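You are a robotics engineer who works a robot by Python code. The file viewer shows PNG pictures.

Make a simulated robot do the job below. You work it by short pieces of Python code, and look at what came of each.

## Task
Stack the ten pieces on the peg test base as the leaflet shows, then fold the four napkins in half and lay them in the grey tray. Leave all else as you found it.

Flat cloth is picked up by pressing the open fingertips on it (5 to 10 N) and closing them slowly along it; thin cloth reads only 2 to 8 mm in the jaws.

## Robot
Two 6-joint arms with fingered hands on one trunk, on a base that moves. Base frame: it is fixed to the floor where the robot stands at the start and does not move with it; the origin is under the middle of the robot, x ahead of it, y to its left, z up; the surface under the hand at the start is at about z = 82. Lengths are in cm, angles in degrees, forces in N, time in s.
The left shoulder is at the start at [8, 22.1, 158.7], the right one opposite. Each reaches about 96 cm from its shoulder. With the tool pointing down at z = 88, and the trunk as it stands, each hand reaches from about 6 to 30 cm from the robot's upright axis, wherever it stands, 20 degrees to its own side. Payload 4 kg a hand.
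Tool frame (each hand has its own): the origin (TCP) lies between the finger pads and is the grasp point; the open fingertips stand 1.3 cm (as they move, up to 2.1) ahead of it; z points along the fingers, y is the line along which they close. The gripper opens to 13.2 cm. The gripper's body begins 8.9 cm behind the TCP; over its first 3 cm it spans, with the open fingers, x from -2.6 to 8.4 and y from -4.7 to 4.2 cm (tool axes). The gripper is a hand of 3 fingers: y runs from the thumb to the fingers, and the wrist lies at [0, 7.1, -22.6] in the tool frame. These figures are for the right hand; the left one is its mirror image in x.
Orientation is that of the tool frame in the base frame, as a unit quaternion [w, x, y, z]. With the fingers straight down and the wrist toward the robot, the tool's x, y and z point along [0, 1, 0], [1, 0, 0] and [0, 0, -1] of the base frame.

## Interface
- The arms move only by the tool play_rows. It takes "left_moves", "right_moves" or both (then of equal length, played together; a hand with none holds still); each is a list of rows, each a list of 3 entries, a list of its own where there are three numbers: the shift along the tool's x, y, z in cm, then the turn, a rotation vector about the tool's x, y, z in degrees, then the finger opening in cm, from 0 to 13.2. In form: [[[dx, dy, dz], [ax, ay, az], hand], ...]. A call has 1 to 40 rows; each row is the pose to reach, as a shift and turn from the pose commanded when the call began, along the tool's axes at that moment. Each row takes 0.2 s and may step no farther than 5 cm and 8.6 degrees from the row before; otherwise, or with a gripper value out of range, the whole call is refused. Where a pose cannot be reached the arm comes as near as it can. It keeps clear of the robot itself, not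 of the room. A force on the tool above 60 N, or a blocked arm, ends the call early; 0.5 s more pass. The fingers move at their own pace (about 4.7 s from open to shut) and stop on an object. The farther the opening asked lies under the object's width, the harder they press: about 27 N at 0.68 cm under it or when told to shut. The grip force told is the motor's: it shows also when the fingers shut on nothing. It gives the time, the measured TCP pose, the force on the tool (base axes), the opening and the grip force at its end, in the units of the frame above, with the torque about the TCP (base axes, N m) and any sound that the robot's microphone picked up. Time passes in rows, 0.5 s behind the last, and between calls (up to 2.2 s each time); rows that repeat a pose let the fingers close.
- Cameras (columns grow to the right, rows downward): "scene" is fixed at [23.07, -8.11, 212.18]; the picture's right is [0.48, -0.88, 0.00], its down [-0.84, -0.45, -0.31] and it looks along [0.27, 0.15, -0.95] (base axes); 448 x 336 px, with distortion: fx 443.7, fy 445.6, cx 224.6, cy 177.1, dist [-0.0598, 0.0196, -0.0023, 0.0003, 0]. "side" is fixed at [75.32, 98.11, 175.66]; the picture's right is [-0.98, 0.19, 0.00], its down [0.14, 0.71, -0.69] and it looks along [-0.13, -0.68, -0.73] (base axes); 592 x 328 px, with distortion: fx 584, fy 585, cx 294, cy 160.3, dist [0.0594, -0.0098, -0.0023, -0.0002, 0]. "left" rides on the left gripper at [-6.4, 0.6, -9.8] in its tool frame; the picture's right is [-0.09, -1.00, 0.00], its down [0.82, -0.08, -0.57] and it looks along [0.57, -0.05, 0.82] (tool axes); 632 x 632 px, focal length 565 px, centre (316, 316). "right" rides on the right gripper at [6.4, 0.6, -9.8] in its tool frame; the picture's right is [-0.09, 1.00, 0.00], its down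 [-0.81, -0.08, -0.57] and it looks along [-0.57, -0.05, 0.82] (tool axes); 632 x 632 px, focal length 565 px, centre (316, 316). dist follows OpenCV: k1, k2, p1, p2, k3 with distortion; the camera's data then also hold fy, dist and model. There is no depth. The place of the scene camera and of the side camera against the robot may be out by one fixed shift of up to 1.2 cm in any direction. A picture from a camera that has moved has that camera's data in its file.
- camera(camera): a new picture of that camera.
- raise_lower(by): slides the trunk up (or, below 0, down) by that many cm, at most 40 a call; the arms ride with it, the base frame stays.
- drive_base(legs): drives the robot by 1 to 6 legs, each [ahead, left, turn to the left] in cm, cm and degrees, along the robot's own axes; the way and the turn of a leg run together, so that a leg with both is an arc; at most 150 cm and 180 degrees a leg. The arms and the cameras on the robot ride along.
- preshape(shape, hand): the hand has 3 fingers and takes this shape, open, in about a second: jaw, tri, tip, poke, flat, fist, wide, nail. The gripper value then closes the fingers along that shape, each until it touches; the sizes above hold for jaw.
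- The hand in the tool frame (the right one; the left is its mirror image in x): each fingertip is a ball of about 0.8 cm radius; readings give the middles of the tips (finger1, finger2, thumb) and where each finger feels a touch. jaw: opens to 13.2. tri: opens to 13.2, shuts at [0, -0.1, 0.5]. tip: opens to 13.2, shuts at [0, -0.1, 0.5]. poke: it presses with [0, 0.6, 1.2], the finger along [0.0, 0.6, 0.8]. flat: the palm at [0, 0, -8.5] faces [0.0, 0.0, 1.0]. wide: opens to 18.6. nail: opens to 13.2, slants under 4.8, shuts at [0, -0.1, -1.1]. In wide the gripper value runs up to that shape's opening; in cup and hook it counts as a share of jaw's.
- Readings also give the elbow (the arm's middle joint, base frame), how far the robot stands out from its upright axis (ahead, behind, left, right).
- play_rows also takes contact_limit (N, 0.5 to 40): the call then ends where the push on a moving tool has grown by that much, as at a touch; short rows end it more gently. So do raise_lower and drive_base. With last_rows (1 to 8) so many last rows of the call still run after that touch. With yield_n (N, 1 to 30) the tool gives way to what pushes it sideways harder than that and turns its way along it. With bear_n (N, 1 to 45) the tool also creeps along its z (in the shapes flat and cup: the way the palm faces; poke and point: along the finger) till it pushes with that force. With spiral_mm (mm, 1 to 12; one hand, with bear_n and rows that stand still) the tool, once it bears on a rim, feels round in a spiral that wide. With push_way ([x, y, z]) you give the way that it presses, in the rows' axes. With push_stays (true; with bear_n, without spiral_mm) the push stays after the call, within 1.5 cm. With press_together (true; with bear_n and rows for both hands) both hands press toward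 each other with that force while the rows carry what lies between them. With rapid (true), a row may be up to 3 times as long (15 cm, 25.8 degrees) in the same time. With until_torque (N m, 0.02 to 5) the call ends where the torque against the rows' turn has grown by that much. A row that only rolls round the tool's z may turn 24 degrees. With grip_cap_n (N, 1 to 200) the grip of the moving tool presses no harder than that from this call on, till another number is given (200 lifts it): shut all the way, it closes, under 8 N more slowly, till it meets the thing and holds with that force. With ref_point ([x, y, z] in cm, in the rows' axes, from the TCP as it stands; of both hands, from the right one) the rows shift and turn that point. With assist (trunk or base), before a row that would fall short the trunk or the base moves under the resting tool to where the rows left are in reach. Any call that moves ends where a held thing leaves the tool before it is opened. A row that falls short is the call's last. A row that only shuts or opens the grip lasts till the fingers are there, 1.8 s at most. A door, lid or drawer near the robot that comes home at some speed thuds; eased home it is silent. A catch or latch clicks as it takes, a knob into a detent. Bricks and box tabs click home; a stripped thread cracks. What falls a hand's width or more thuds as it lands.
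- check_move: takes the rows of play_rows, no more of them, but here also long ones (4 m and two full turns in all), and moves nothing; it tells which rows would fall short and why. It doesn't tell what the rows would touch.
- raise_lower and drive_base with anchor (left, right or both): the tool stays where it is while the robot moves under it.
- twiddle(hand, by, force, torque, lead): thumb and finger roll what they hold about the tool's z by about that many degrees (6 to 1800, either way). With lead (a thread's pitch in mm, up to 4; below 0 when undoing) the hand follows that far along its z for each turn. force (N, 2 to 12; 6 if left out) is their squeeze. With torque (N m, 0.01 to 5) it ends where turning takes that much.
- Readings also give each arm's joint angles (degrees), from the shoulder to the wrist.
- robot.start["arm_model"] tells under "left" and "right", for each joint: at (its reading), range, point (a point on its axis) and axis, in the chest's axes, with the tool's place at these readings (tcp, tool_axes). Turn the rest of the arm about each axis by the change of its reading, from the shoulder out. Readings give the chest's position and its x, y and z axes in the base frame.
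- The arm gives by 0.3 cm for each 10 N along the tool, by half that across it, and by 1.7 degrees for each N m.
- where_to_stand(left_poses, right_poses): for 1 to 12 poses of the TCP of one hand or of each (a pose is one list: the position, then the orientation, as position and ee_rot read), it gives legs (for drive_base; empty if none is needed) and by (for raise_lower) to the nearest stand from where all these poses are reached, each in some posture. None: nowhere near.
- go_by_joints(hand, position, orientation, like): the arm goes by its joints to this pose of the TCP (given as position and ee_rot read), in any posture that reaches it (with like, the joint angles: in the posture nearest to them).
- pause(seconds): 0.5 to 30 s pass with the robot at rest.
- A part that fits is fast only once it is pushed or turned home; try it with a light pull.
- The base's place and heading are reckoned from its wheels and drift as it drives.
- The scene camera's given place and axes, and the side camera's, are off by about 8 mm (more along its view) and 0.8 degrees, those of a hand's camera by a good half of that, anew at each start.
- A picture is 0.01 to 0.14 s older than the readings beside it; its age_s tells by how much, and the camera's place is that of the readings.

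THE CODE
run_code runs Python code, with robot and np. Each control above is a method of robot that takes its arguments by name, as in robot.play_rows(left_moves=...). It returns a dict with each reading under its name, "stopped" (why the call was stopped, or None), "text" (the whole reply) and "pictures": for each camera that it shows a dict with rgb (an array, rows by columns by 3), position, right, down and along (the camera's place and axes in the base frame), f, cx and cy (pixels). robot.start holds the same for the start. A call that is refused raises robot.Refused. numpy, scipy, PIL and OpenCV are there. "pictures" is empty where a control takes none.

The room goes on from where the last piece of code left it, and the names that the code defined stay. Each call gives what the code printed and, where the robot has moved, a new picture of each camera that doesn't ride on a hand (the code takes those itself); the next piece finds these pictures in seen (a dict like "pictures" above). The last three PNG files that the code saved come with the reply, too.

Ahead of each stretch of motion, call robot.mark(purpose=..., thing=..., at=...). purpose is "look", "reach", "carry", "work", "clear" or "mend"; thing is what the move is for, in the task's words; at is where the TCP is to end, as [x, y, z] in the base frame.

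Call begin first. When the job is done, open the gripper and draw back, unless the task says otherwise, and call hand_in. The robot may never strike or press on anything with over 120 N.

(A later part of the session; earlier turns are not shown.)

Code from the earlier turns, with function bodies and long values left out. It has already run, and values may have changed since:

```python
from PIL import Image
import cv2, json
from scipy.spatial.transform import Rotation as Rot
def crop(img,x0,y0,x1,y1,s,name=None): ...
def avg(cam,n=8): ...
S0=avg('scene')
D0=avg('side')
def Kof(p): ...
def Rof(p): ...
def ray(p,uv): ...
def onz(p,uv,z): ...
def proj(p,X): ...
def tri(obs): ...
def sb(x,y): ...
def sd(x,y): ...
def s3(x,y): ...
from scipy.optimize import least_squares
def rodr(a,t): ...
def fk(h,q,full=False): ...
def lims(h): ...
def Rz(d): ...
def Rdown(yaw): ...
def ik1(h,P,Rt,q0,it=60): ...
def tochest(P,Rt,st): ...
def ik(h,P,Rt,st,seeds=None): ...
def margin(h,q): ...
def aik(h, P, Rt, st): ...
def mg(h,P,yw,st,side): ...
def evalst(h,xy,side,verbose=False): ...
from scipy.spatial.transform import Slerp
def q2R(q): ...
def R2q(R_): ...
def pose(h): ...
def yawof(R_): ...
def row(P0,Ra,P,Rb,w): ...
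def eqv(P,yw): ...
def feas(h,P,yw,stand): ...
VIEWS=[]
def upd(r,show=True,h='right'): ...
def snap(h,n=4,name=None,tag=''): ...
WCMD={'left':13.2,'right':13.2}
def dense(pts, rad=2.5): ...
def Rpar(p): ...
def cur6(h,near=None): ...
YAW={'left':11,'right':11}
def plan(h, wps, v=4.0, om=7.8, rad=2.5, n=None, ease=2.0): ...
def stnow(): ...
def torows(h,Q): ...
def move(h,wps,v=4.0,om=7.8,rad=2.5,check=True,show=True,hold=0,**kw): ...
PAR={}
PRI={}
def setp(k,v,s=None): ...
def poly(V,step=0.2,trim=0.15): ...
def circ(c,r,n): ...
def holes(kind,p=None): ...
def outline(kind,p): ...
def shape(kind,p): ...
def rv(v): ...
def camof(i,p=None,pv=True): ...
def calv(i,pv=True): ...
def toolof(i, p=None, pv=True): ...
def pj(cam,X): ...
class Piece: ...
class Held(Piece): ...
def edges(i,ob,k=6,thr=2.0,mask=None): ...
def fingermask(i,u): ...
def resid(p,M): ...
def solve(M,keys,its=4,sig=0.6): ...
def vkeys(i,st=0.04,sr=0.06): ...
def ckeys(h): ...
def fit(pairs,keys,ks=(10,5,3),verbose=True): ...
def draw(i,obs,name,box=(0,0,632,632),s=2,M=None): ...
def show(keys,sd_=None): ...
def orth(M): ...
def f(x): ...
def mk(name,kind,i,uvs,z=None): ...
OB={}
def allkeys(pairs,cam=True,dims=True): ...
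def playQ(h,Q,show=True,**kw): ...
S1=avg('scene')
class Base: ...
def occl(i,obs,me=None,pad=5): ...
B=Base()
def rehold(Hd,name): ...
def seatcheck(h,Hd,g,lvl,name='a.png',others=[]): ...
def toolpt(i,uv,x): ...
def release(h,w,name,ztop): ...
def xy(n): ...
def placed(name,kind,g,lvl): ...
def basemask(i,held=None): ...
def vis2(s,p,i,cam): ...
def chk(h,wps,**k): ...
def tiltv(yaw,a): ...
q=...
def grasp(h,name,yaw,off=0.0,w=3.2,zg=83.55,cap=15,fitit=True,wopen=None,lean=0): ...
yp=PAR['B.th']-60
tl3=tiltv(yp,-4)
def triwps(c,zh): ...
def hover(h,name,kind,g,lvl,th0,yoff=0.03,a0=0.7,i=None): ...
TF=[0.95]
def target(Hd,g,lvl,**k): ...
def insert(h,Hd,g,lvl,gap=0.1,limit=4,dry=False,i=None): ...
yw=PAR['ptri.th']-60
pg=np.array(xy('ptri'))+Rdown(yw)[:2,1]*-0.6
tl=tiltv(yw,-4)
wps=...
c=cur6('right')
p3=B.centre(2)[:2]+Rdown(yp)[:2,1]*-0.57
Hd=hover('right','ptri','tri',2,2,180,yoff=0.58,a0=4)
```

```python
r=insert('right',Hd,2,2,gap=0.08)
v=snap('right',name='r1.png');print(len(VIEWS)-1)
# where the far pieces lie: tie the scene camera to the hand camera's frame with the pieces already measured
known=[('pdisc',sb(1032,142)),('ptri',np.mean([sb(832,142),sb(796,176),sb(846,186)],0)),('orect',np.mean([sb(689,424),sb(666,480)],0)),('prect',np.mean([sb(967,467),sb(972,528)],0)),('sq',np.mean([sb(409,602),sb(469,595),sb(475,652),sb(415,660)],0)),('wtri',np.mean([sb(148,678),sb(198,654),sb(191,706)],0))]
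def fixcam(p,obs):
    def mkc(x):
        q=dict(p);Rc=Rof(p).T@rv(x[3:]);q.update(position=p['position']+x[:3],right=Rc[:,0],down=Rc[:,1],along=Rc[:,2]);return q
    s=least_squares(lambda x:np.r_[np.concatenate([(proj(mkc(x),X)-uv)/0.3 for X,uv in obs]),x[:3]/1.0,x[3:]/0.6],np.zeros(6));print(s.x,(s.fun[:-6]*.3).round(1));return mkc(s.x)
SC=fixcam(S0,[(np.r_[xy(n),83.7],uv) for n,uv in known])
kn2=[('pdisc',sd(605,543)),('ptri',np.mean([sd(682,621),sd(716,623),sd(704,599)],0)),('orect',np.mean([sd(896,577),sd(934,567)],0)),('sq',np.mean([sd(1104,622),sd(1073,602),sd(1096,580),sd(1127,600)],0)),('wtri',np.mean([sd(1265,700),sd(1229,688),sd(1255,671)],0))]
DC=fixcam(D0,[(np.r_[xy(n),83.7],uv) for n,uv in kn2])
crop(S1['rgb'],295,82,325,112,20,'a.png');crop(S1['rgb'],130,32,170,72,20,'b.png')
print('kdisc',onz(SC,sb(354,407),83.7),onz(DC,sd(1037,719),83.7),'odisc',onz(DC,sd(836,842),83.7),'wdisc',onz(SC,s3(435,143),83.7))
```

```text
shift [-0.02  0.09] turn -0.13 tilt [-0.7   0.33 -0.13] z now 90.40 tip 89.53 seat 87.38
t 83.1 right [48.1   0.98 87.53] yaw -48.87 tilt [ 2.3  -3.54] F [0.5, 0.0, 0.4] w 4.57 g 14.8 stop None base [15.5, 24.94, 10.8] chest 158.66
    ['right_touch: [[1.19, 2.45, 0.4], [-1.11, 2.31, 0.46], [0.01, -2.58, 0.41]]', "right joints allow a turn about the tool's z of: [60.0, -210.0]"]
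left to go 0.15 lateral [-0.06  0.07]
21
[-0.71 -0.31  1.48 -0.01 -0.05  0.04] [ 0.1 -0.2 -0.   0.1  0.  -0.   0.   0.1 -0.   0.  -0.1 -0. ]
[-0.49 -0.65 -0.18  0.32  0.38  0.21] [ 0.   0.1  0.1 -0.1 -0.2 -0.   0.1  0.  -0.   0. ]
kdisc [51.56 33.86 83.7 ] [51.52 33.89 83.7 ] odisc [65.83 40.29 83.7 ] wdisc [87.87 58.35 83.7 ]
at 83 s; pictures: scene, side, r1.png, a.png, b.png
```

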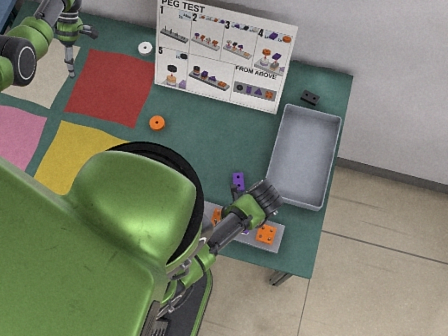

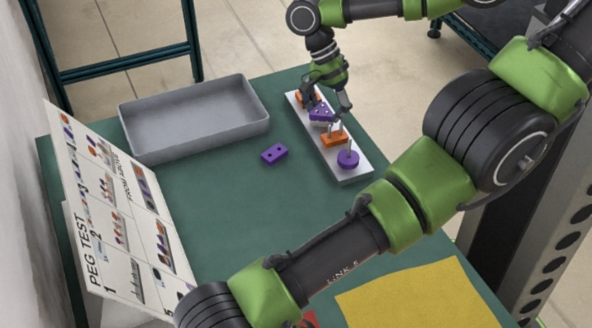

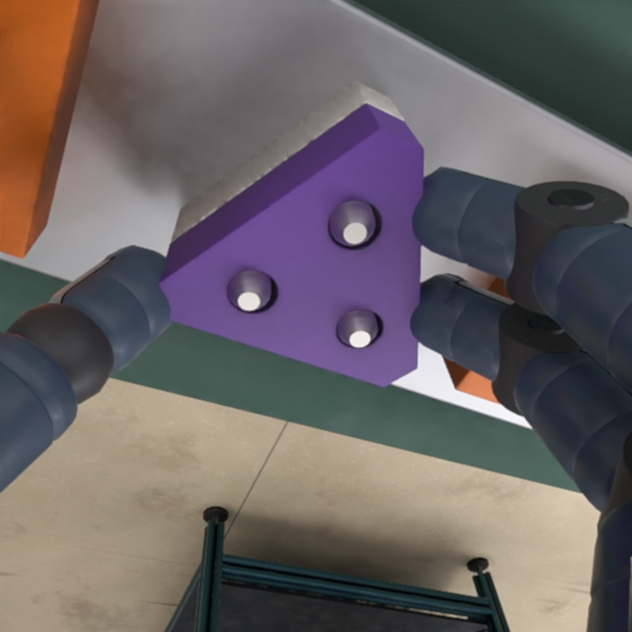

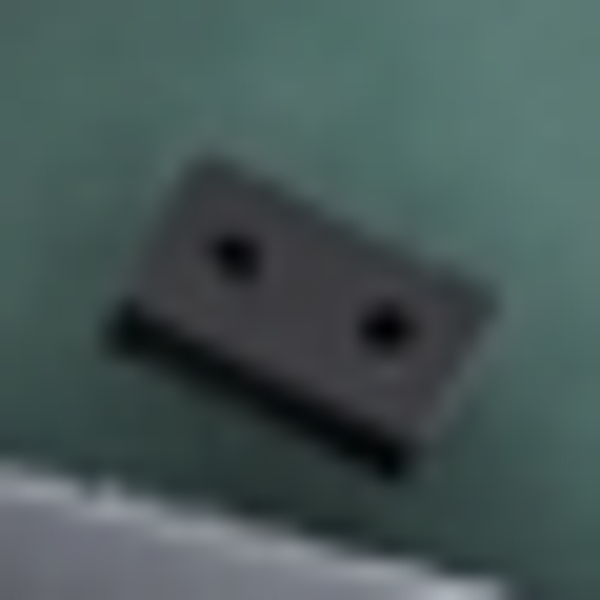

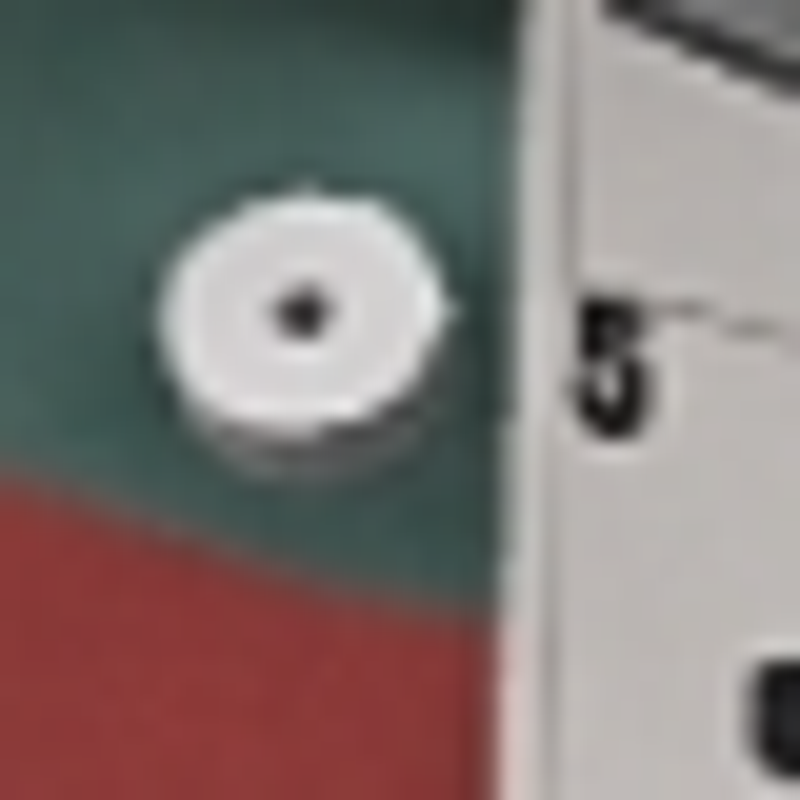

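```python
hk=onz(SC,[[295+233.5/20-.5,82+257.5/20-.5],[295+385.5/20-.5,82+328.5/20-.5]],83.7);print(hk,np.degrees(np.arctan2(*(hk[1]-hk[0])[1::-1])),np.linalg.norm(hk[1]-hk[0]))
ck_=onz(SC,[[295+(x+.5)/20-.5,82+(y+.5)/20-.5] for x,y in [(205,150),(503,290),(415,445),(118,300)]],83.7);print(ck_,np.degrees(np.arctan2(*(ck_[1]-ck_[0]+ck_[2]-ck_[3])[1::-1])))
wd=onz(SC,[130+302.5/20-.5,32+313.5/20-.5],83.7);print(wd)
SC1=dict(SC)
TR=tri([(SC,s3(894,80)),(DC,sd(130,294))]);print('TR',TR)
BL=onz(SC,[150+35.5/8-.5,670.5/8-.5],82.1);BR=onz(SC,[150+1005.5/8-.5,912.5/8-.5],82.1);TL=onz(DC,sd(265,875),TR[0][2]);print('BL',BL,'BR',BR,'TL',TL)
for nm,a,b in [('tray FL',s3(858,312),sd(403,466)),('tray FR',s3(1025,352),sd(354,316))]: print(nm,tri([(SC,a),(DC,b)]))
print('stand',[onz(DC,sd(185,605),z) for z in (82.1,95,100,105)])
kc=hk.mean(0)
for z in (136,134,132,130,128):
    st=(*stnow()[:3],z)
    print(z,[None if (q:=aik(h,P,Rdown(y),st)) is None else q.round(0).tolist() for h,P,y in [('right',[*kc[:2],83.5],-172),('right',[*kc[:2],83.5],-178),('left',[*wd[:2],83.5],176)]])
```

```text
[[97.76  1.97 83.7 ]
 [97.77 -0.78 83.7 ]] -89.72109829380915 2.7528903297738685
[[99.34  3.21 83.7 ]
 [99.34 -2.21 83.7 ]
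 [96.07 -2.11 83.7 ]
 [96.14  3.3  83.7 ]] -90.34169659617636
[87.91 58.39 83.7 ]
TR (array([101.74,  11.18, 108.54]), [np.float64(0.0307026228315758), np.float64(0.03070262283155741)])
BL [78.13 48.93 82.1 ] BR [87.43  8.07 82.1 ] TL [ 92.7   52.38 108.54]
tray FL (array([90.18,  6.04, 86.64]), [np.float64(0.2556446527486935), np.float64(0.25564465274868653)])
tray FR (array([ 93.98, -11.43,  86.55]), [np.float64(0.18429263518985137), np.float64(0.1842926351898809)])
stand [array([105.9,  11.8,  82.1]), array([101.61,  23.64,  95.  ]), array([ 99.94,  28.22, 100.  ]), array([ 98.28,  32.81, 105.  ])]
136 [[15.0, 46.0, 39.0, 11.0, -47.0, 163.0], [15.0, 46.0, 40.0, 5.0, -46.0, 172.0], [-1.0, 43.0, 44.0, 12.0, -50.0, 162.0]]
134 [[15.0, 45.0, 44.0, 10.0, -51.0, 164.0], [15.0, 45.0, 45.0, 5.0, -51.0, 172.0], [-1.0, 43.0, 49.0, 11.0, -53.0, 163.0]]
132 [[15.0, 44.0, 48.0, 10.0, -55.0, 165.0], [15.0, 44.0, 49.0, 5.0, -54.0, 173.0], [-1.0, 42.0, 52.0, 11.0, -57.0, 163.0]]
130 [[15.0, 44.0, 52.0, 9.0, -58.0, 165.0], [15.0, 44.0, 53.0, 4.0, -58.0, 173.0], [-1.0, 42.0, 56.0, 10.0, -60.0, 164.0]]
128 [[15.0, 45.0, 55.0, 9.0, -61.0, 166.0], [15.0, 44.0, 56.0, 4.0, -61.0, 173.0], [-1.0, 43.0, 59.0, 10.0, -63.0, 165.0]]
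at 83 s; pictures: none, as the robot has not moved
```

```python
def move2(wl,wr,v=4.0,om=7.8,radl=2.5,radr=2.5,check=True,dry=False,hold=0,**kw):
    n=max(len(plan('left',wl,v,om,radl)),len(plan('right',wr,v,om,radr)))
    QL=plan('left',wl,v,om,radl,n=n);QR=plan('right',wr,v,om,radr,n=n);rl=torows('left',QL);rr=torows('right',QR)
    rl+=[rl[-1]]*hold;rr+=[rr[-1]]*hold
    assert len(rl)<=40,n
    if check:
        t=robot.check_move(left_moves=rl,right_moves=rr)['text']
        if dry: return n,t
        if 'fall short' in t: raise Exception(t)
    r=robot.play_rows(left_moves=rl,right_moves=rr,**kw)
    for h,Q,rw in (('left',QL,rl),('right',QR,rr)): WCMD[h]=rw[-1][2];YAW[h]=Q[-1][3];upd(r,True,h);YAW[h]=cur6(h)[3]
    return r
placed('ptri','tri',2,2)
OB['krect']=Piece('krect','rect',97.75,0.58,90);OB['wdisc']=Piece('wdisc','disc',87.9,58.38,0)
OB['kdisc']=Piece('kdisc','disc',51.54,33.87,0);OB['odisc']=Piece('odisc','disc',65.83,40.29,0)
c=release('right',5.6,'purple triangle',91)
robot.mark(purpose='reach',thing='black bar (right hand) and white disc (left hand)',at=[97.75,0.58,83.55])
wr=[([c[0],c[1],90.6],c[3],5.6,c[4:6]),([62,0.5,96],-95,5.2),([97.75,0.58,112.5],-176,4.9)]
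wl=[([87.9,58.4,112.5],176,7.0)]
print(move2(wl,wr,radr=[1.5,10],dry=True))
r=move2(wl,wr,radr=[1.5,10])
v=snap('left',name='l1.png');v=snap('right',name='r1.png');print(len(VIEWS)-1)
```

```text
t 84.2 right [48.11  0.97 87.52] yaw -48.87 tilt [ 2.3  -3.54] F [0.7, -0.5, 0.7] w 5.58 g 0.0 stop None base [15.5, 24.94, 10.8] chest 158.66
    ['left_mean force: [-0.43, -0.41, 0.09]', 'right_mean force: [0.84, -0.29, 0.24]', "right joints allow a turn about the tool's z of: [60.0, -210.0]"]
(24, 'every row is in reach\nleft fingertips at the last pose, as now bent (base frame): [[80.4, 60.0, 112.1], [80.3, 57.6, 112.1], [95.2, 57.8, 112.2]]\nright fingertips at the last pose, as now bent (base frame): [[94.4, -1.0, 112.1], [94.2, 1.4, 112.1], [101.5, 0.7, 112.2]]')
t 90.4 left [ 87.69  58.33 112.62] yaw 176.03 tilt [-0.01 -0.16] F [0.6, -0.3, -0.4] w 6.95 g 0.0 stop None base [15.5, 24.94, 10.8] chest 158.66
    ["left joints allow a turn about the tool's z of: [70.0, 0.0]", "right joints allow a turn about the tool's z of: [0.0, -60.0]"]
t 90.4 right [ 97.71   0.38 112.53] yaw -176.19 tilt [ 0.09 -0.24] F [0.6, 0.1, 0.2] w 5.08 g 0.0 stop None base [15.5, 24.94, 10.8] chest 158.66
    ["left joints allow a turn about the tool's z of: [70.0, 0.0]", "right joints allow a turn about the tool's z of: [0.0, -60.0]"]
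23
at 90 s; pictures: scene, side, l1.png, r1.png
```

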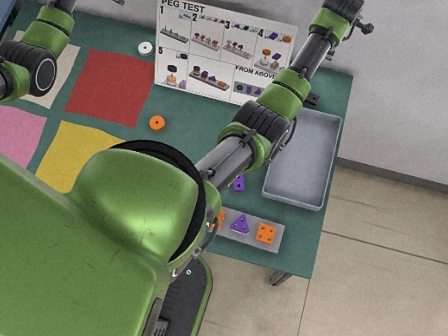

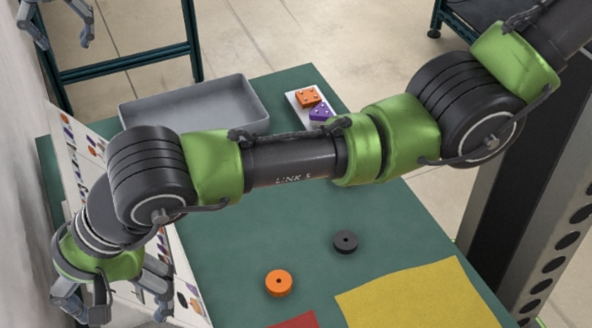

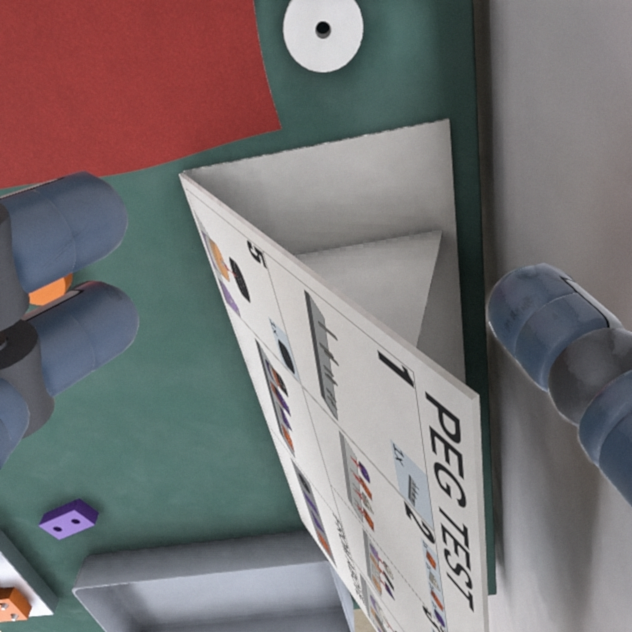

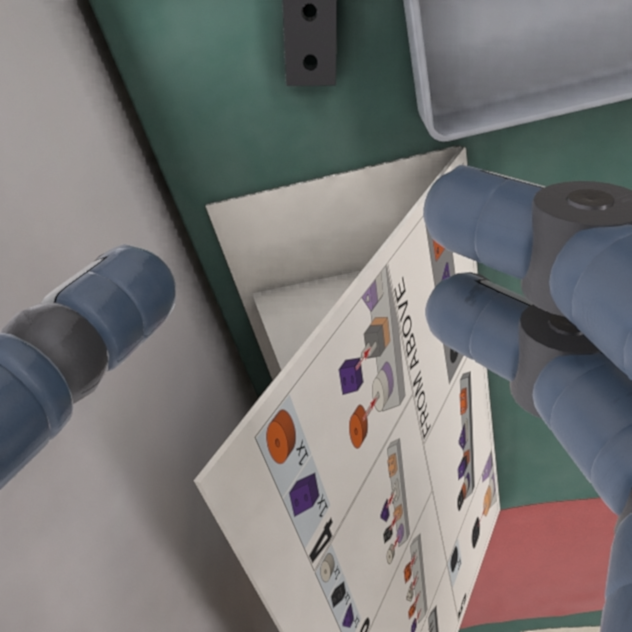

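```python
cl,cr=calv(22),calv(23)
print('krect',onz(cr,[[309,12],[310,62]],83.7),'wdisc',onz(cl,[323,29],83.7),'prect',onz(cl,[[58,528],[77,519]],83.7).mean(0))
print('table edge L',onz(cl,[[472,0],[495,594]],82.1),'R',onz(cr,[[88,0],[272,380]],82.1))
print('stand foot L',onz(cl,[[180,173],[449,120]],82.1),'R',onz(cr,[[466,148],[206,207]],82.1))
print('tray',onz(cr,[[435,138],[405,0],[632,103]],86.6))
print('TL',tri([(cl,[478,394]),(DC,sd(265,875))]),'TR',tri([(cr,[195,481]),(DC,sd(130,294))]))
M,sd_=fit([(23,OB['krect'])],OB['krect'].keys,ks=(8,4,3));show(OB['krect'].keys)
```

```text
krect [[97.86 -0.91 83.7 ]
 [97.88  1.87 83.7 ]] wdisc [88.1  59.18 83.7 ] prect [60.64  8.19 83.7 ]
table edge L [[ 97.4   60.78  82.1 ]
 [113.04  -8.56  82.1 ]] R [[111.5   -1.68  82.1 ]
 [102.24  29.62  82.1 ]]
stand foot L [[77.81 49.12 82.1 ]
 [97.12 53.39 82.1 ]] R [[ 87.01   8.08  82.1 ]
 [106.07  12.18  82.1 ]]
tray [[90.18  5.88 86.6 ]
 [92.55 -1.71 86.6 ]
 [78.57  4.02 86.6 ]]
TL (array([ 92.24,  53.87, 110.66]), [np.float64(0.12124444880953311), np.float64(0.12124444880953715)]) TR (array([101.87,  11.07, 108.48]), [np.float64(0.1274013497087143), np.float64(0.12740134970872974)])
23/krect:93,0.25
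krect.x=97.834  krect.y=0.524  krect.th=89.437
at 90 s; pictures: none, as the robot has not moved
```

```python
r=robot.raise_lower(by=-24.0);upd(r,True,'left');upd(r,True,'right')
v=snap('left',name='l1.png');v=snap('right',name='r1.png');print(len(VIEWS)-1)
```

```text
t 93.7 left [87.73 58.33 88.74] yaw 176.03 tilt [-0.01 -0.16] F [0.0, -0.6, 0.0] w 6.95 g 0.1 stop None base [15.5, 24.94, 10.8] chest 134.65
t 93.7 right [97.8   0.38 88.64] yaw -176.19 tilt [ 0.09 -0.24] F [0.7, 0.1, 1.0] w 5.08 g 0.1 stop None base [15.5, 24.94, 10.8] chest 134.65
25
at 94 s; pictures: scene, side, l1.png, r1.png
```

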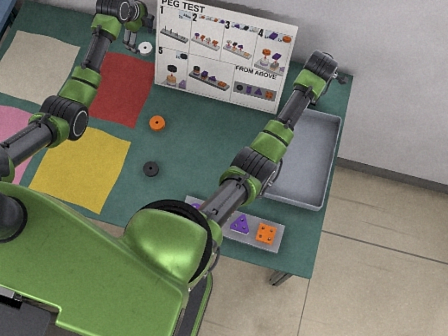

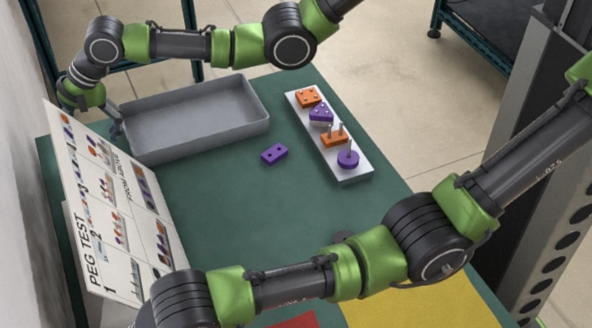

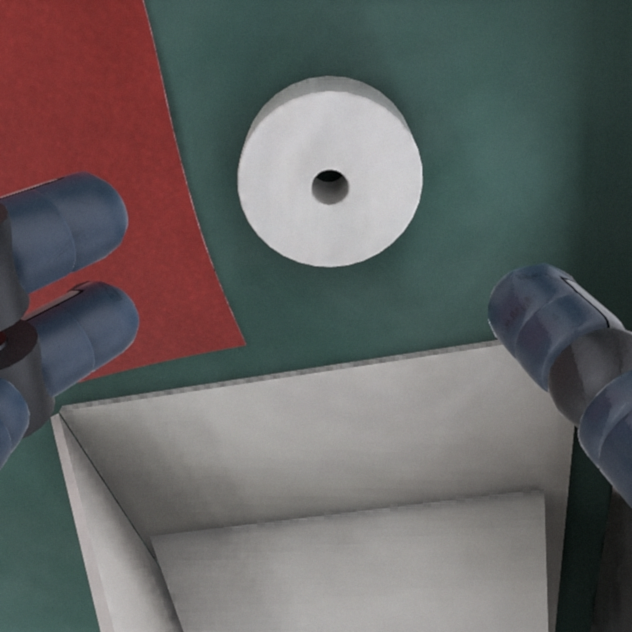

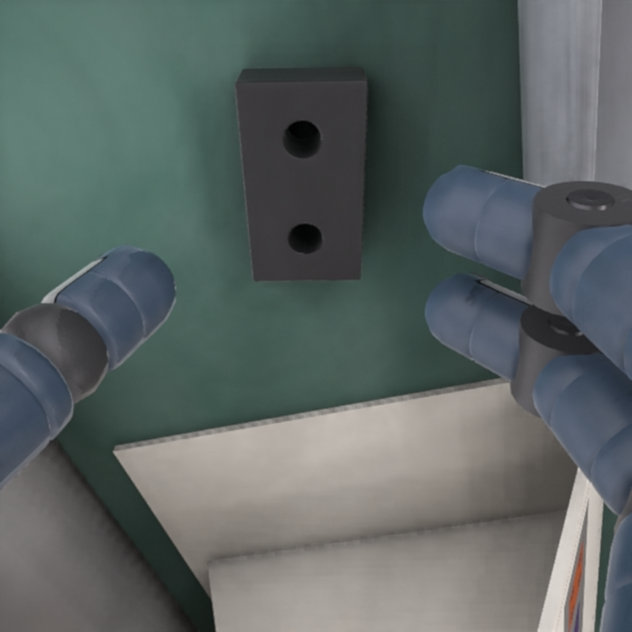

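```python
M,sd_=fit([(25,OB['krect'])],OB['krect'].keys,ks=(8,4,3));show(OB['krect'].keys)
c25=calv(25)
for z in (86.4,86.6,86.8,87.0): print(z,onz(c25,[[601,20],[597,170]],z)[:,:2].round(2).tolist(),onz(cr,[[404,0],[419,110]],z)[:,:2].round(2).tolist())
print('foot',onz(c25,[[518,20],[523,170]],82.1))
for x in (1.3,1.7,2.1): print(x,[toolpt(10,uv,x).round(2).tolist() for uv in ([583,212],[605,226],[631,246])],VIEWS[10]['tips'][0])
crop(VIEWS[10]['rgb'],380,140,632,420,4,'a.png')
# left camera
PRI['wdisc.x']=(87.9,0.12);PRI['wdisc.y']=(58.38,0.12)
lk=ckeys('left')
obsL=[(22,[323,29],[87.9,58.38,83.65]),(24,[330,187],[87.9,58.38,83.65]),(22,[58,528],np.r_[xy('prect')-1.4*np.array([np.cos(.565),np.sin(.565)]),83.65]),(22,[77,519],np.r_[xy('prect')+1.4*np.array([np.cos(.565),np.sin(.565)]),83.65])]
def f(x):
    PAR.update(zip(lk,x));return np.r_[x[:3]/0.4,x[3:]/0.35,np.concatenate([(pj(camof(i),np.array([X]))[0]-uv)/1.5 for i,uv,X in obsL])]
s_=least_squares(f,np.zeros(6));f(s_.x);print(s_.x,s_.fun)
LP=[(22,OB['wdisc']),(24,OB['wdisc']),(22,OB['prect'])]
M,sd_=fit(LP,lk+OB['wdisc'].keys+vkeys(22,.05)+vkeys(24,.05),ks=(8,5,3,3));show(lk+OB['wdisc'].keys,sd_)
im=draw(24,[OB['wdisc']],None,M=M);P,Rt=toolof(24);cam=camof(24)
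for tp in VIEWS[24]['tips']:
    X=P+Rt@tp;u=pj(cam,X[None])[0];zz=((X-cam[0])@cam[1])[2];cv2.circle(im,tuple((u*2+.5).round().astype(int).tolist()),int(2*0.8*565/zz),(0,255,255),1)
Image.fromarray(im).save('b.png')
```

```text
25/krect:134,0.27
krect.x=97.814  krect.y=0.525  krect.th=89.594
86.4 [[92.21, -3.81], [91.55, -0.98]] [[92.58, -1.69], [91.28, 4.21]]
86.6 [[92.3, -3.84], [91.65, -1.06]] [[92.61, -1.72], [91.31, 4.16]]
86.8 [[92.39, -3.86], [91.75, -1.14]] [[92.63, -1.74], [91.34, 4.1]]
87.0 [[92.48, -3.89], [91.85, -1.21]] [[92.66, -1.76], [91.38, 4.05]]
foot [[92.38 -3.25 82.1 ]
 [91.53  0.63 82.1 ]]
1.3 [[1.3, 4.99, -0.32], [1.3, 5.13, -0.88], [1.3, 5.23, -1.58]] [1.24, 2.21, 0.51]
1.7 [[1.7, 4.62, -1.11], [1.7, 4.74, -1.62], [1.7, 4.83, -2.26]] [1.24, 2.21, 0.51]
2.1 [[2.1, 4.24, -1.9], [2.1, 4.36, -2.37], [2.1, 4.44, -2.94]] [1.24, 2.21, 0.51]
[-0.22 -0.01  0.9  -0.39  0.06 -0.06] [-0.56 -0.03  2.26 -1.11  0.16 -0.16 -0.36  1.14  0.04 -0.4   0.43 -0.63 -0.17  0.22]
22/wdisc:71,0.26  24/wdisc:107,0.12  22/prect:112,0.16
left.tx=-0.159(0.125)  left.ty=-0.180(0.102)  left.tz=1.135(0.074)  left.rx=-0.440(0.101)  left.ry=0.038(0.118)  left.rz=-0.126(0.120)  wdisc.x=87.934(0.100)  wdisc.y=58.453(0.092)
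at 94 s; pictures: a.png, b.png
```

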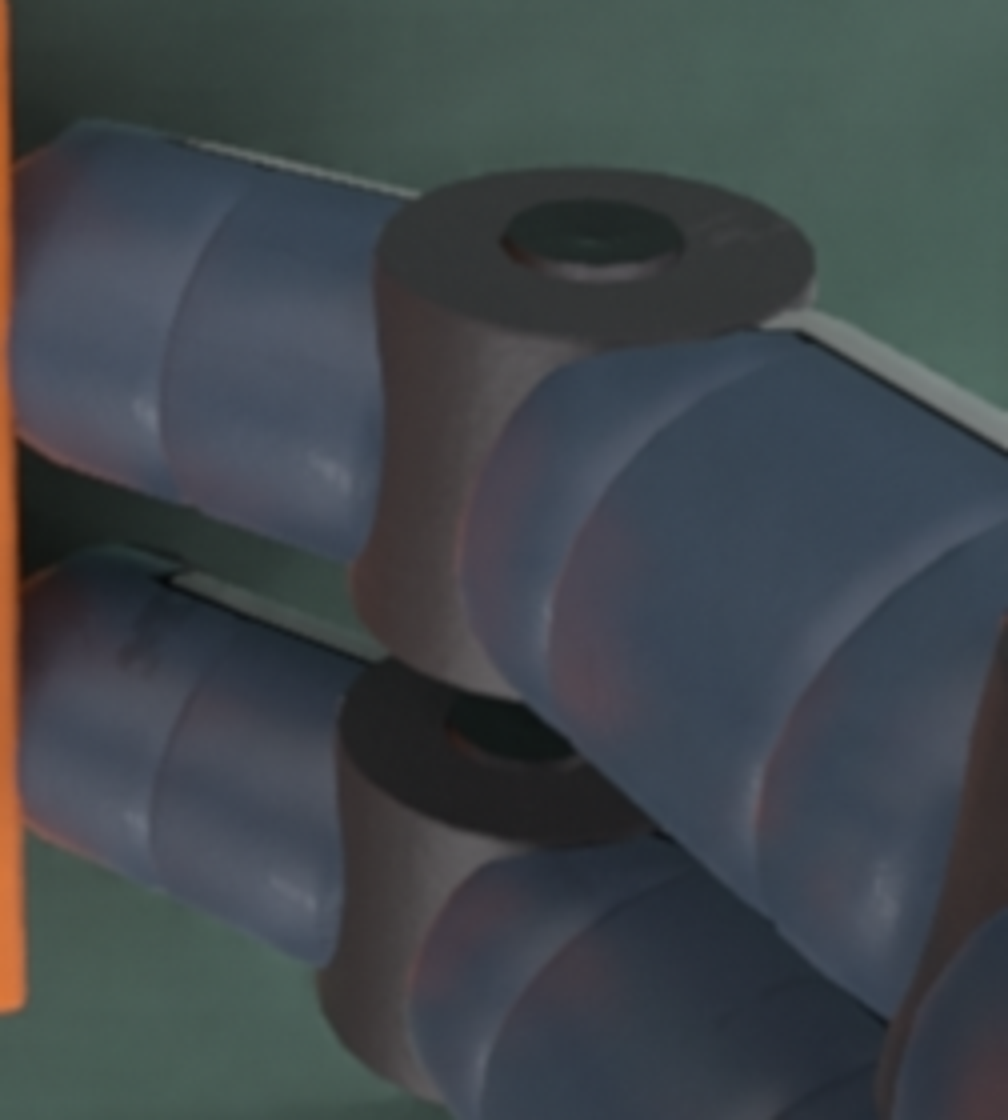

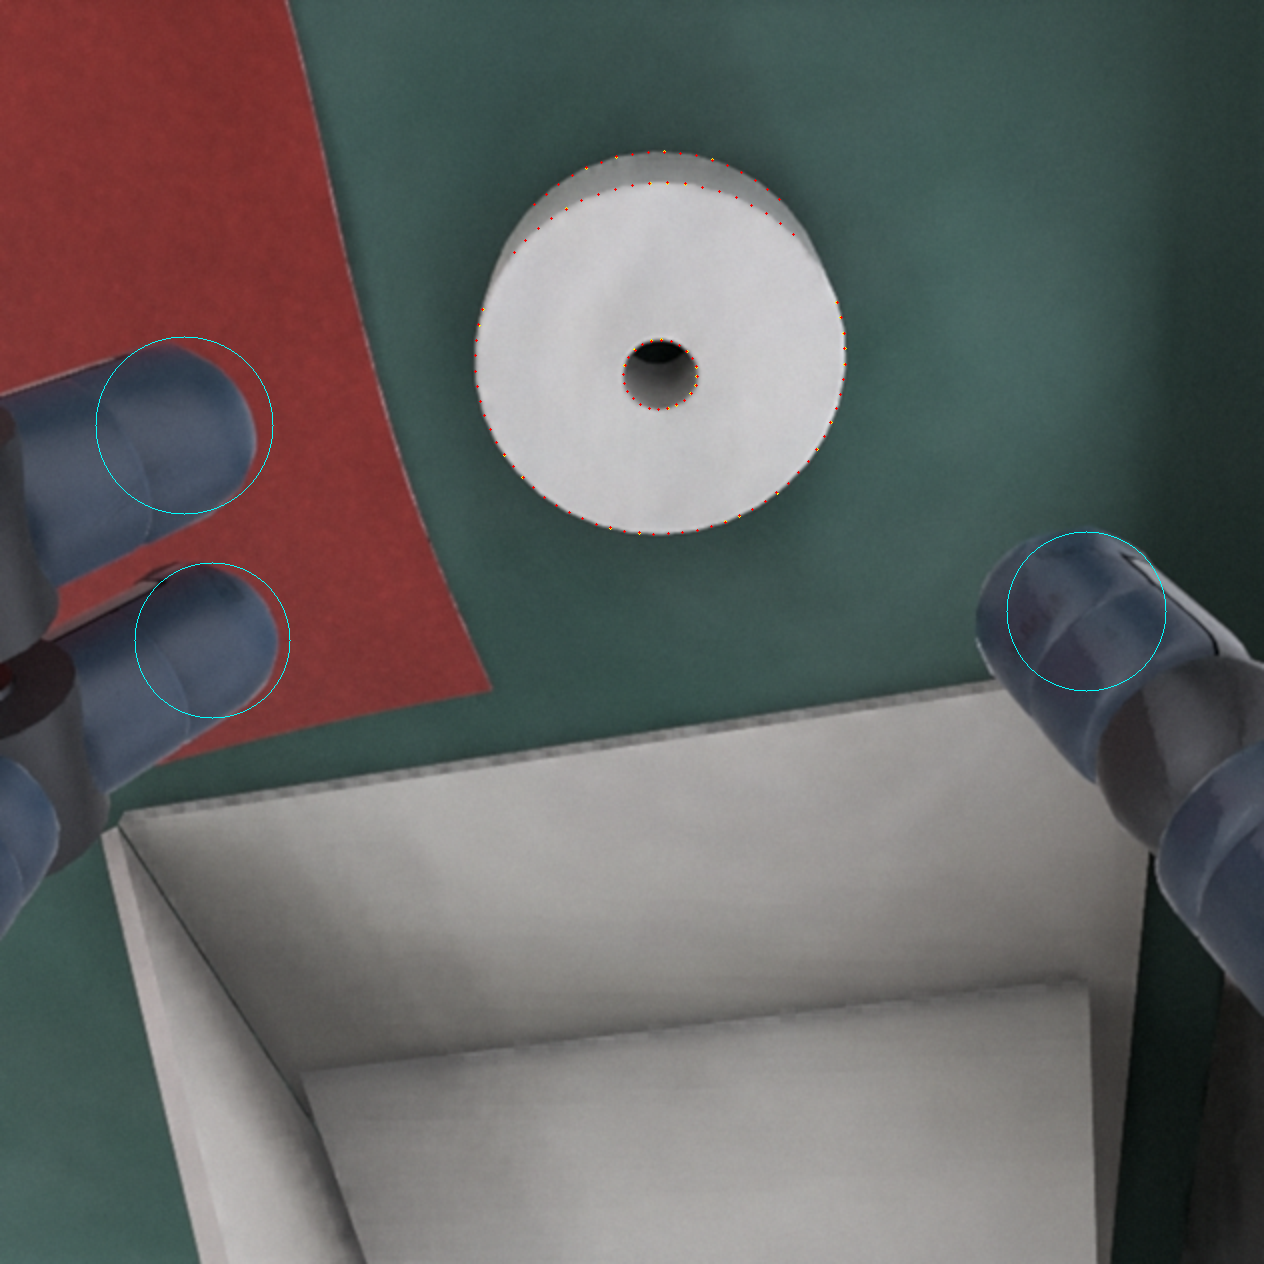

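```python
def grows(i,Pg,Rg,wopen,n):
    P,Rt=toolof(i);sl=Slerp([0,1],Rot.from_matrix([Rt,Rg]));zg=Pg[2];rows=[]
    for z in list(np.linspace(P[2],zg+0.5,n+1)[1:])+[zg+0.25,zg+0.08,zg]:
        f=min(1,(P[2]-z)/max(P[2]-86,0.5));rows.append(row(P,Rt,np.r_[P[:2]+f*(Pg[:2]-P[:2]),z],sl(f).as_matrix(),wopen))
    return rows
rl=grows(24,np.array([88.05,58.45,83.58]),Rdown(176),6.0,10)
for yk in (-178.5,-177.5,-176.5):
    rr=grows(25,np.r_[np.array(xy('krect'))+[0.1,0.0],83.56],Rdown(yk),4.2,10)
    t=robot.check_move(left_moves=rl,right_moves=rr)['text'];print(yk,t.split('\n')[0])
    if 'short' not in t: break
r=robot.play_rows(left_moves=rl,right_moves=rr,contact_limit=5);upd(r,True,'left');upd(r,True,'right')
WCMD.update(left=6.0,right=4.2)
v=snap('left',name='l1.png');v=snap('right',name='r1.png');print(len(VIEWS)-1)
```

```text
-178.5 every row is in reach
t 97.0 left [88.03 58.47 83.5 ] yaw 176.03 tilt [-0.08 -0.08] F [-0.8, -0.6, 0.7] w 5.98 g 0.1 stop None base [15.5, 24.94, 10.8] chest 134.68
    ["left joints allow a turn about the tool's z of: [50.0, 0.0]", "right joints allow a turn about the tool's z of: [0.0, -40.0]"]
t 97.0 right [97.83  0.53 83.46] yaw -178.54 tilt [-0.    0.16] F [1.2, -0.2, 1.0] w 4.1 g 0.0 stop None base [15.5, 24.94, 10.8] chest 134.68
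    ["left joints allow a turn about the tool's z of: [50.0, 0.0]", "right joints allow a turn about the tool's z of: [0.0, -40.0]"]
27
at 97 s; pictures: scene, side, l1.png, r1.png
```

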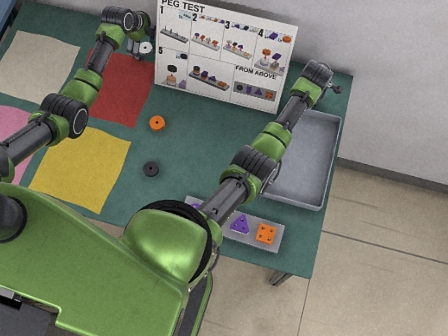

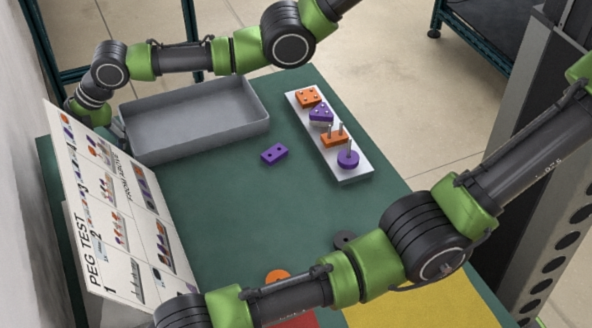

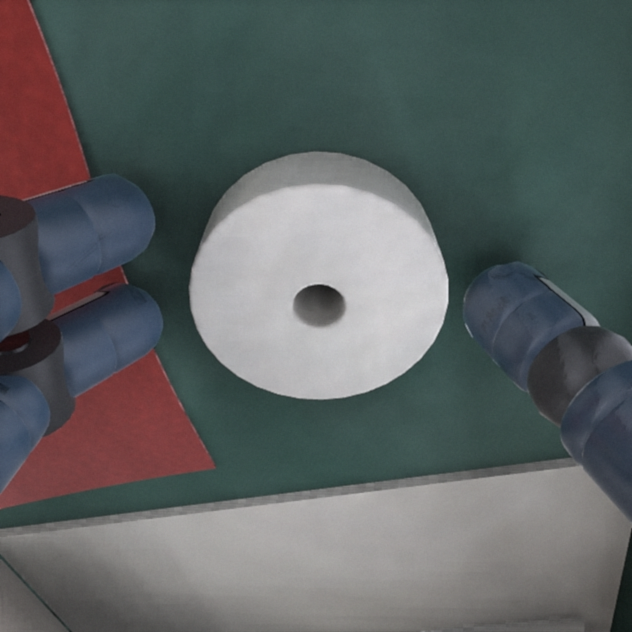

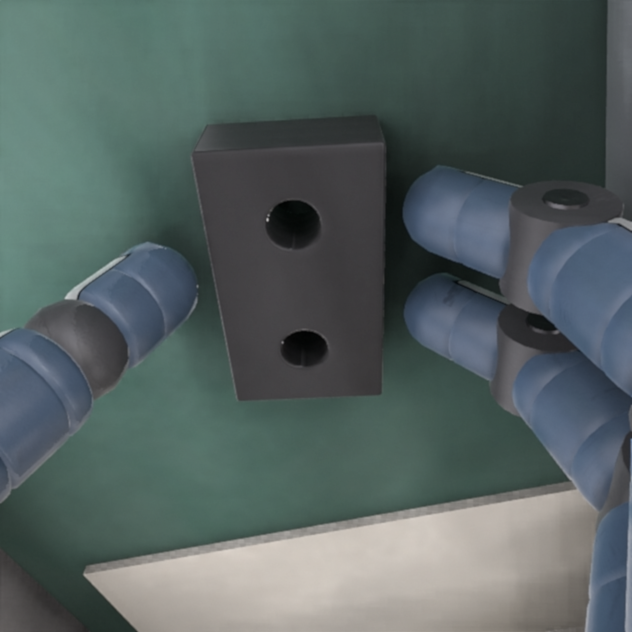

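```python
r=robot.play_rows(left_moves=[[[0,-0.12,-0.06],[0,0,0],3.8]]*3,right_moves=[[[0,0,-0.08],[0,0,0],2.2]]*3,grip_cap_n=15);upd(r,True,'left');upd(r,True,'right');WCMD.update(left=3.8,right=2.2)
v=snap('left',name='l1.png');v=snap('right',name='r1.png');print(len(VIEWS)-1)
assert 4.0<r['left_width']<4.6 and 2.7<r['right_width']<3.2
c2=B.centre(1)
robot.mark(purpose='carry',thing='black bar (right hand) and white disc (left hand)',at=[float(c2[0]),float(c2[1]),87.3])
r=robot.raise_lower(by=24.0);upd(r,True,'left');upd(r,True,'right')
for P,y in [([60,40,95],130),([45.9,14.3,94],101),([45.9,14.3,87.3],101),([45.9,14.3,94],70),([45.9,14.3,87.3],70),([45.9,14.3,87.3],40)]: print(P,y,aik('left',P,Rdown(y),stnow()))
```

```text
t 98.2 left [88.1  58.43 83.47] yaw 176.03 tilt [-0.08 -0.08] F [0.8, -0.9, 0.2] w 4.18 g 15.0 stop None base [15.5, 24.94, 10.8] chest 134.68
    ['left_mean force: [-0.19, -0.92, 0.33]', 'left_touch: [[-0.8, 2.37, 0.49], [0.94, 2.26, 0.58], [0.01, -2.22, 0.45]]', 'right_mean force: [1.02, -0.21, 0.74]', 'right_touch: [[1.15, 1.7, 0.58], [-1.21, 1.63, 0.51], [0.01, -1.5, 0.32]]', "left joints allow a turn about the tool's z of: [50.0, 0.0]", "right joints allow a turn about the tool's z of: [0.0, -40.0]"]
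t 98.2 right [97.86  0.55 83.51] yaw -178.54 tilt [-0.    0.16] F [1.1, -0.3, 0.5] w 2.95 g 14.9 stop None base [15.5, 24.94, 10.8] chest 134.68
    ['left_mean force: [-0.19, -0.92, 0.33]', 'left_touch: [[-0.8, 2.37, 0.49], [0.94, 2.26, 0.58], [0.01, -2.22, 0.45]]', 'right_mean force: [1.02, -0.21, 0.74]', 'right_touch: [[1.15, 1.7, 0.58], [-1.21, 1.63, 0.51], [0.01, -1.5, 0.32]]', "left joints allow a turn about the tool's z of: [50.0, 0.0]", "right joints allow a turn about the tool's z of: [0.0, -40.0]"]
29
t 101.6 left [ 88.09  58.41 107.36] yaw 176.03 tilt [-0.08 -0.08] F [0.6, -0.9, -1.2] w 4.21 g 14.7 stop None base [15.5, 24.94, 10.8] chest 158.67
    ['left_touch: [[-0.91, 2.4, 0.56], [0.87, 2.41, 0.46], [0.0, -2.16, 0.28]]', 'right_touch: [[1.2, 1.69, 0.5], [-1.12, 1.55, 0.58], [-0.04, -1.52, 0.27]]']
t 101.6 right [ 97.82   0.51 107.41] yaw -178.54 tilt [-0.    0.16] F [1.0, 0.0, 0.2] w 2.95 g 15.0 stop None base [15.5, 24.94, 10.8] chest 158.67
    ['left_touch: [[-0.91, 2.4, 0.56], [0.87, 2.41, 0.46], [0.0, -2.16, 0.28]]', 'right_touch: [[1.2, 1.69, 0.5], [-1.12, 1.55, 0.58], [-0.04, -1.52, 0.27]]']
[60, 40, 95] 130 [-14.97  -2.84  93.18  30.34 -64.24 127.21]
[45.9, 14.3, 94] 101 [-57.44  -1.78  90.37  24.02 -56.5  140.08]
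[45.9, 14.3, 87.3] 101 [-57.44   0.72  76.11  28.19 -45.94 133.46]
[45.9, 14.3, 94] 70 [-53.77   2.72  85.31  37.35 -74.26 107.04]
[45.9, 14.3, 87.3] 70 [-53.77   5.45  70.52  40.18 -64.84  98.98]
[45.9, 14.3, 87.3] 40 [-53.1   11.81  62.27  39.32 -82.66  74.1 ]
at 102 s; pictures: scene, side, l1.png, r1.png
```

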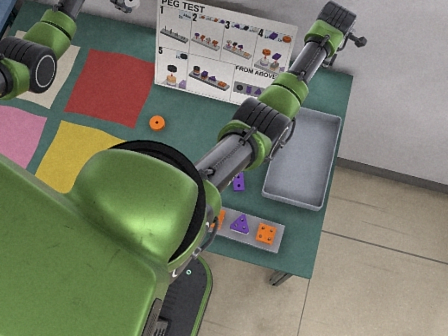

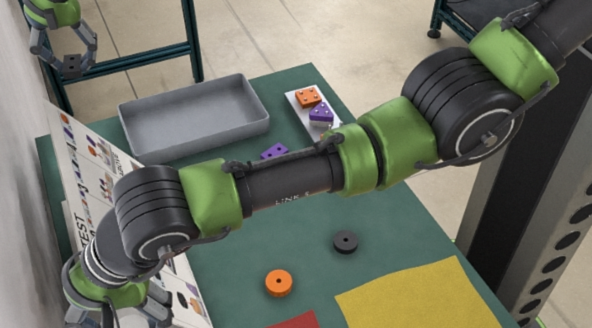

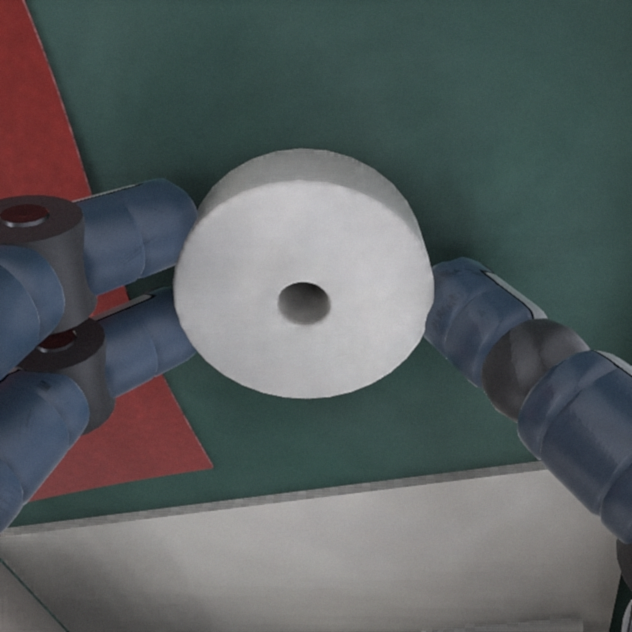

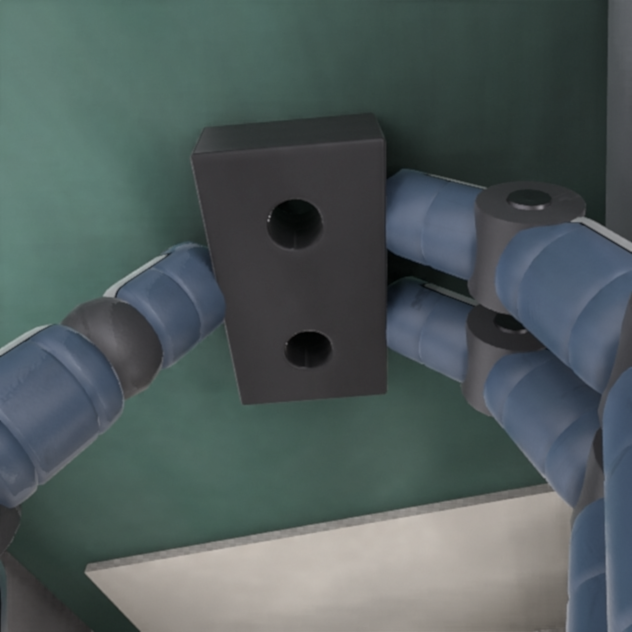

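```python
yb=PAR['B.th']-90
wr=[([72,2,100],-130,None),([55,7.5,93.2],yb-3,None),([c2[0],c2[1],92.6],yb,None)]
wl=[([75,57,104],160,None),([62,38,96],120,None)]
print(move2(wl,wr,radl=8,radr=[10,5],dry=True)[1].split('\n')[0])
r=move2(wl,wr,radl=8,radr=[10,5])
v=snap('left',name='l1.png');v=snap('right',name='r1.png');print(len(VIEWS)-1)
TF[0]=0.7
Hd=hover('right','krect','rect',1,2,90)
```

```text
every row is in reach
t 106.2 left [62.12 38.11 96.03] yaw 120.02 tilt [-0.06  0.22] F [-0.2, -0.3, -0.2] w 4.21 g 14.8 stop None base [15.5, 24.94, 10.8] chest 158.65
    ['left_touch: [[-0.91, 2.4, 0.45], [0.9, 2.41, 0.44], [-0.04, -2.17, 0.29]]', 'right_touch: [[1.18, 1.57, 0.54], [-1.11, 1.58, 0.55], [-0.06, -1.61, 0.44]]', "left joints allow a turn about the tool's z of: [80.0, -40.0]", "right joints allow a turn about the tool's z of: [0.0, -30.0]"]
t 106.2 right [47.36  7.63 92.83] yaw -79.22 tilt [-0.32 -0.26] F [0.6, -0.2, 0.5] w 2.88 g 14.5 stop None base [15.5, 24.94, 10.8] chest 158.65
    ['left_touch: [[-0.91, 2.4, 0.45], [0.9, 2.41, 0.44], [-0.04, -2.17, 0.29]]', 'right_touch: [[1.18, 1.57, 0.54], [-1.11, 1.58, 0.55], [-0.06, -1.61, 0.44]]', "left joints allow a turn about the tool's z of: [80.0, -40.0]", "right joints allow a turn about the tool's z of: [0.0, -30.0]"]
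31
31/h_krect:108,0.22
h_krect.x=0.009(0.006)  h_krect.y=-0.025(0.003)  h_krect.z=-0.162(0.011)  h_krect.a=0.693(0.306)  h_krect.b=0.163(0.135)  h_krect.th=89.406(0.080)
31/base:44,0.11  31/h_krect:108,0.22
v31.tx=-0.045  v31.rx=0.007  v31.ty=-0.048  v31.ry=-0.005  v31.tz=-0.034  v31.rz=0.007
shift [-0.16  0.01 -5.56] turn 0.5370423492625918
at 106 s; pictures: scene, side, l1.png, r1.png, a.png
```

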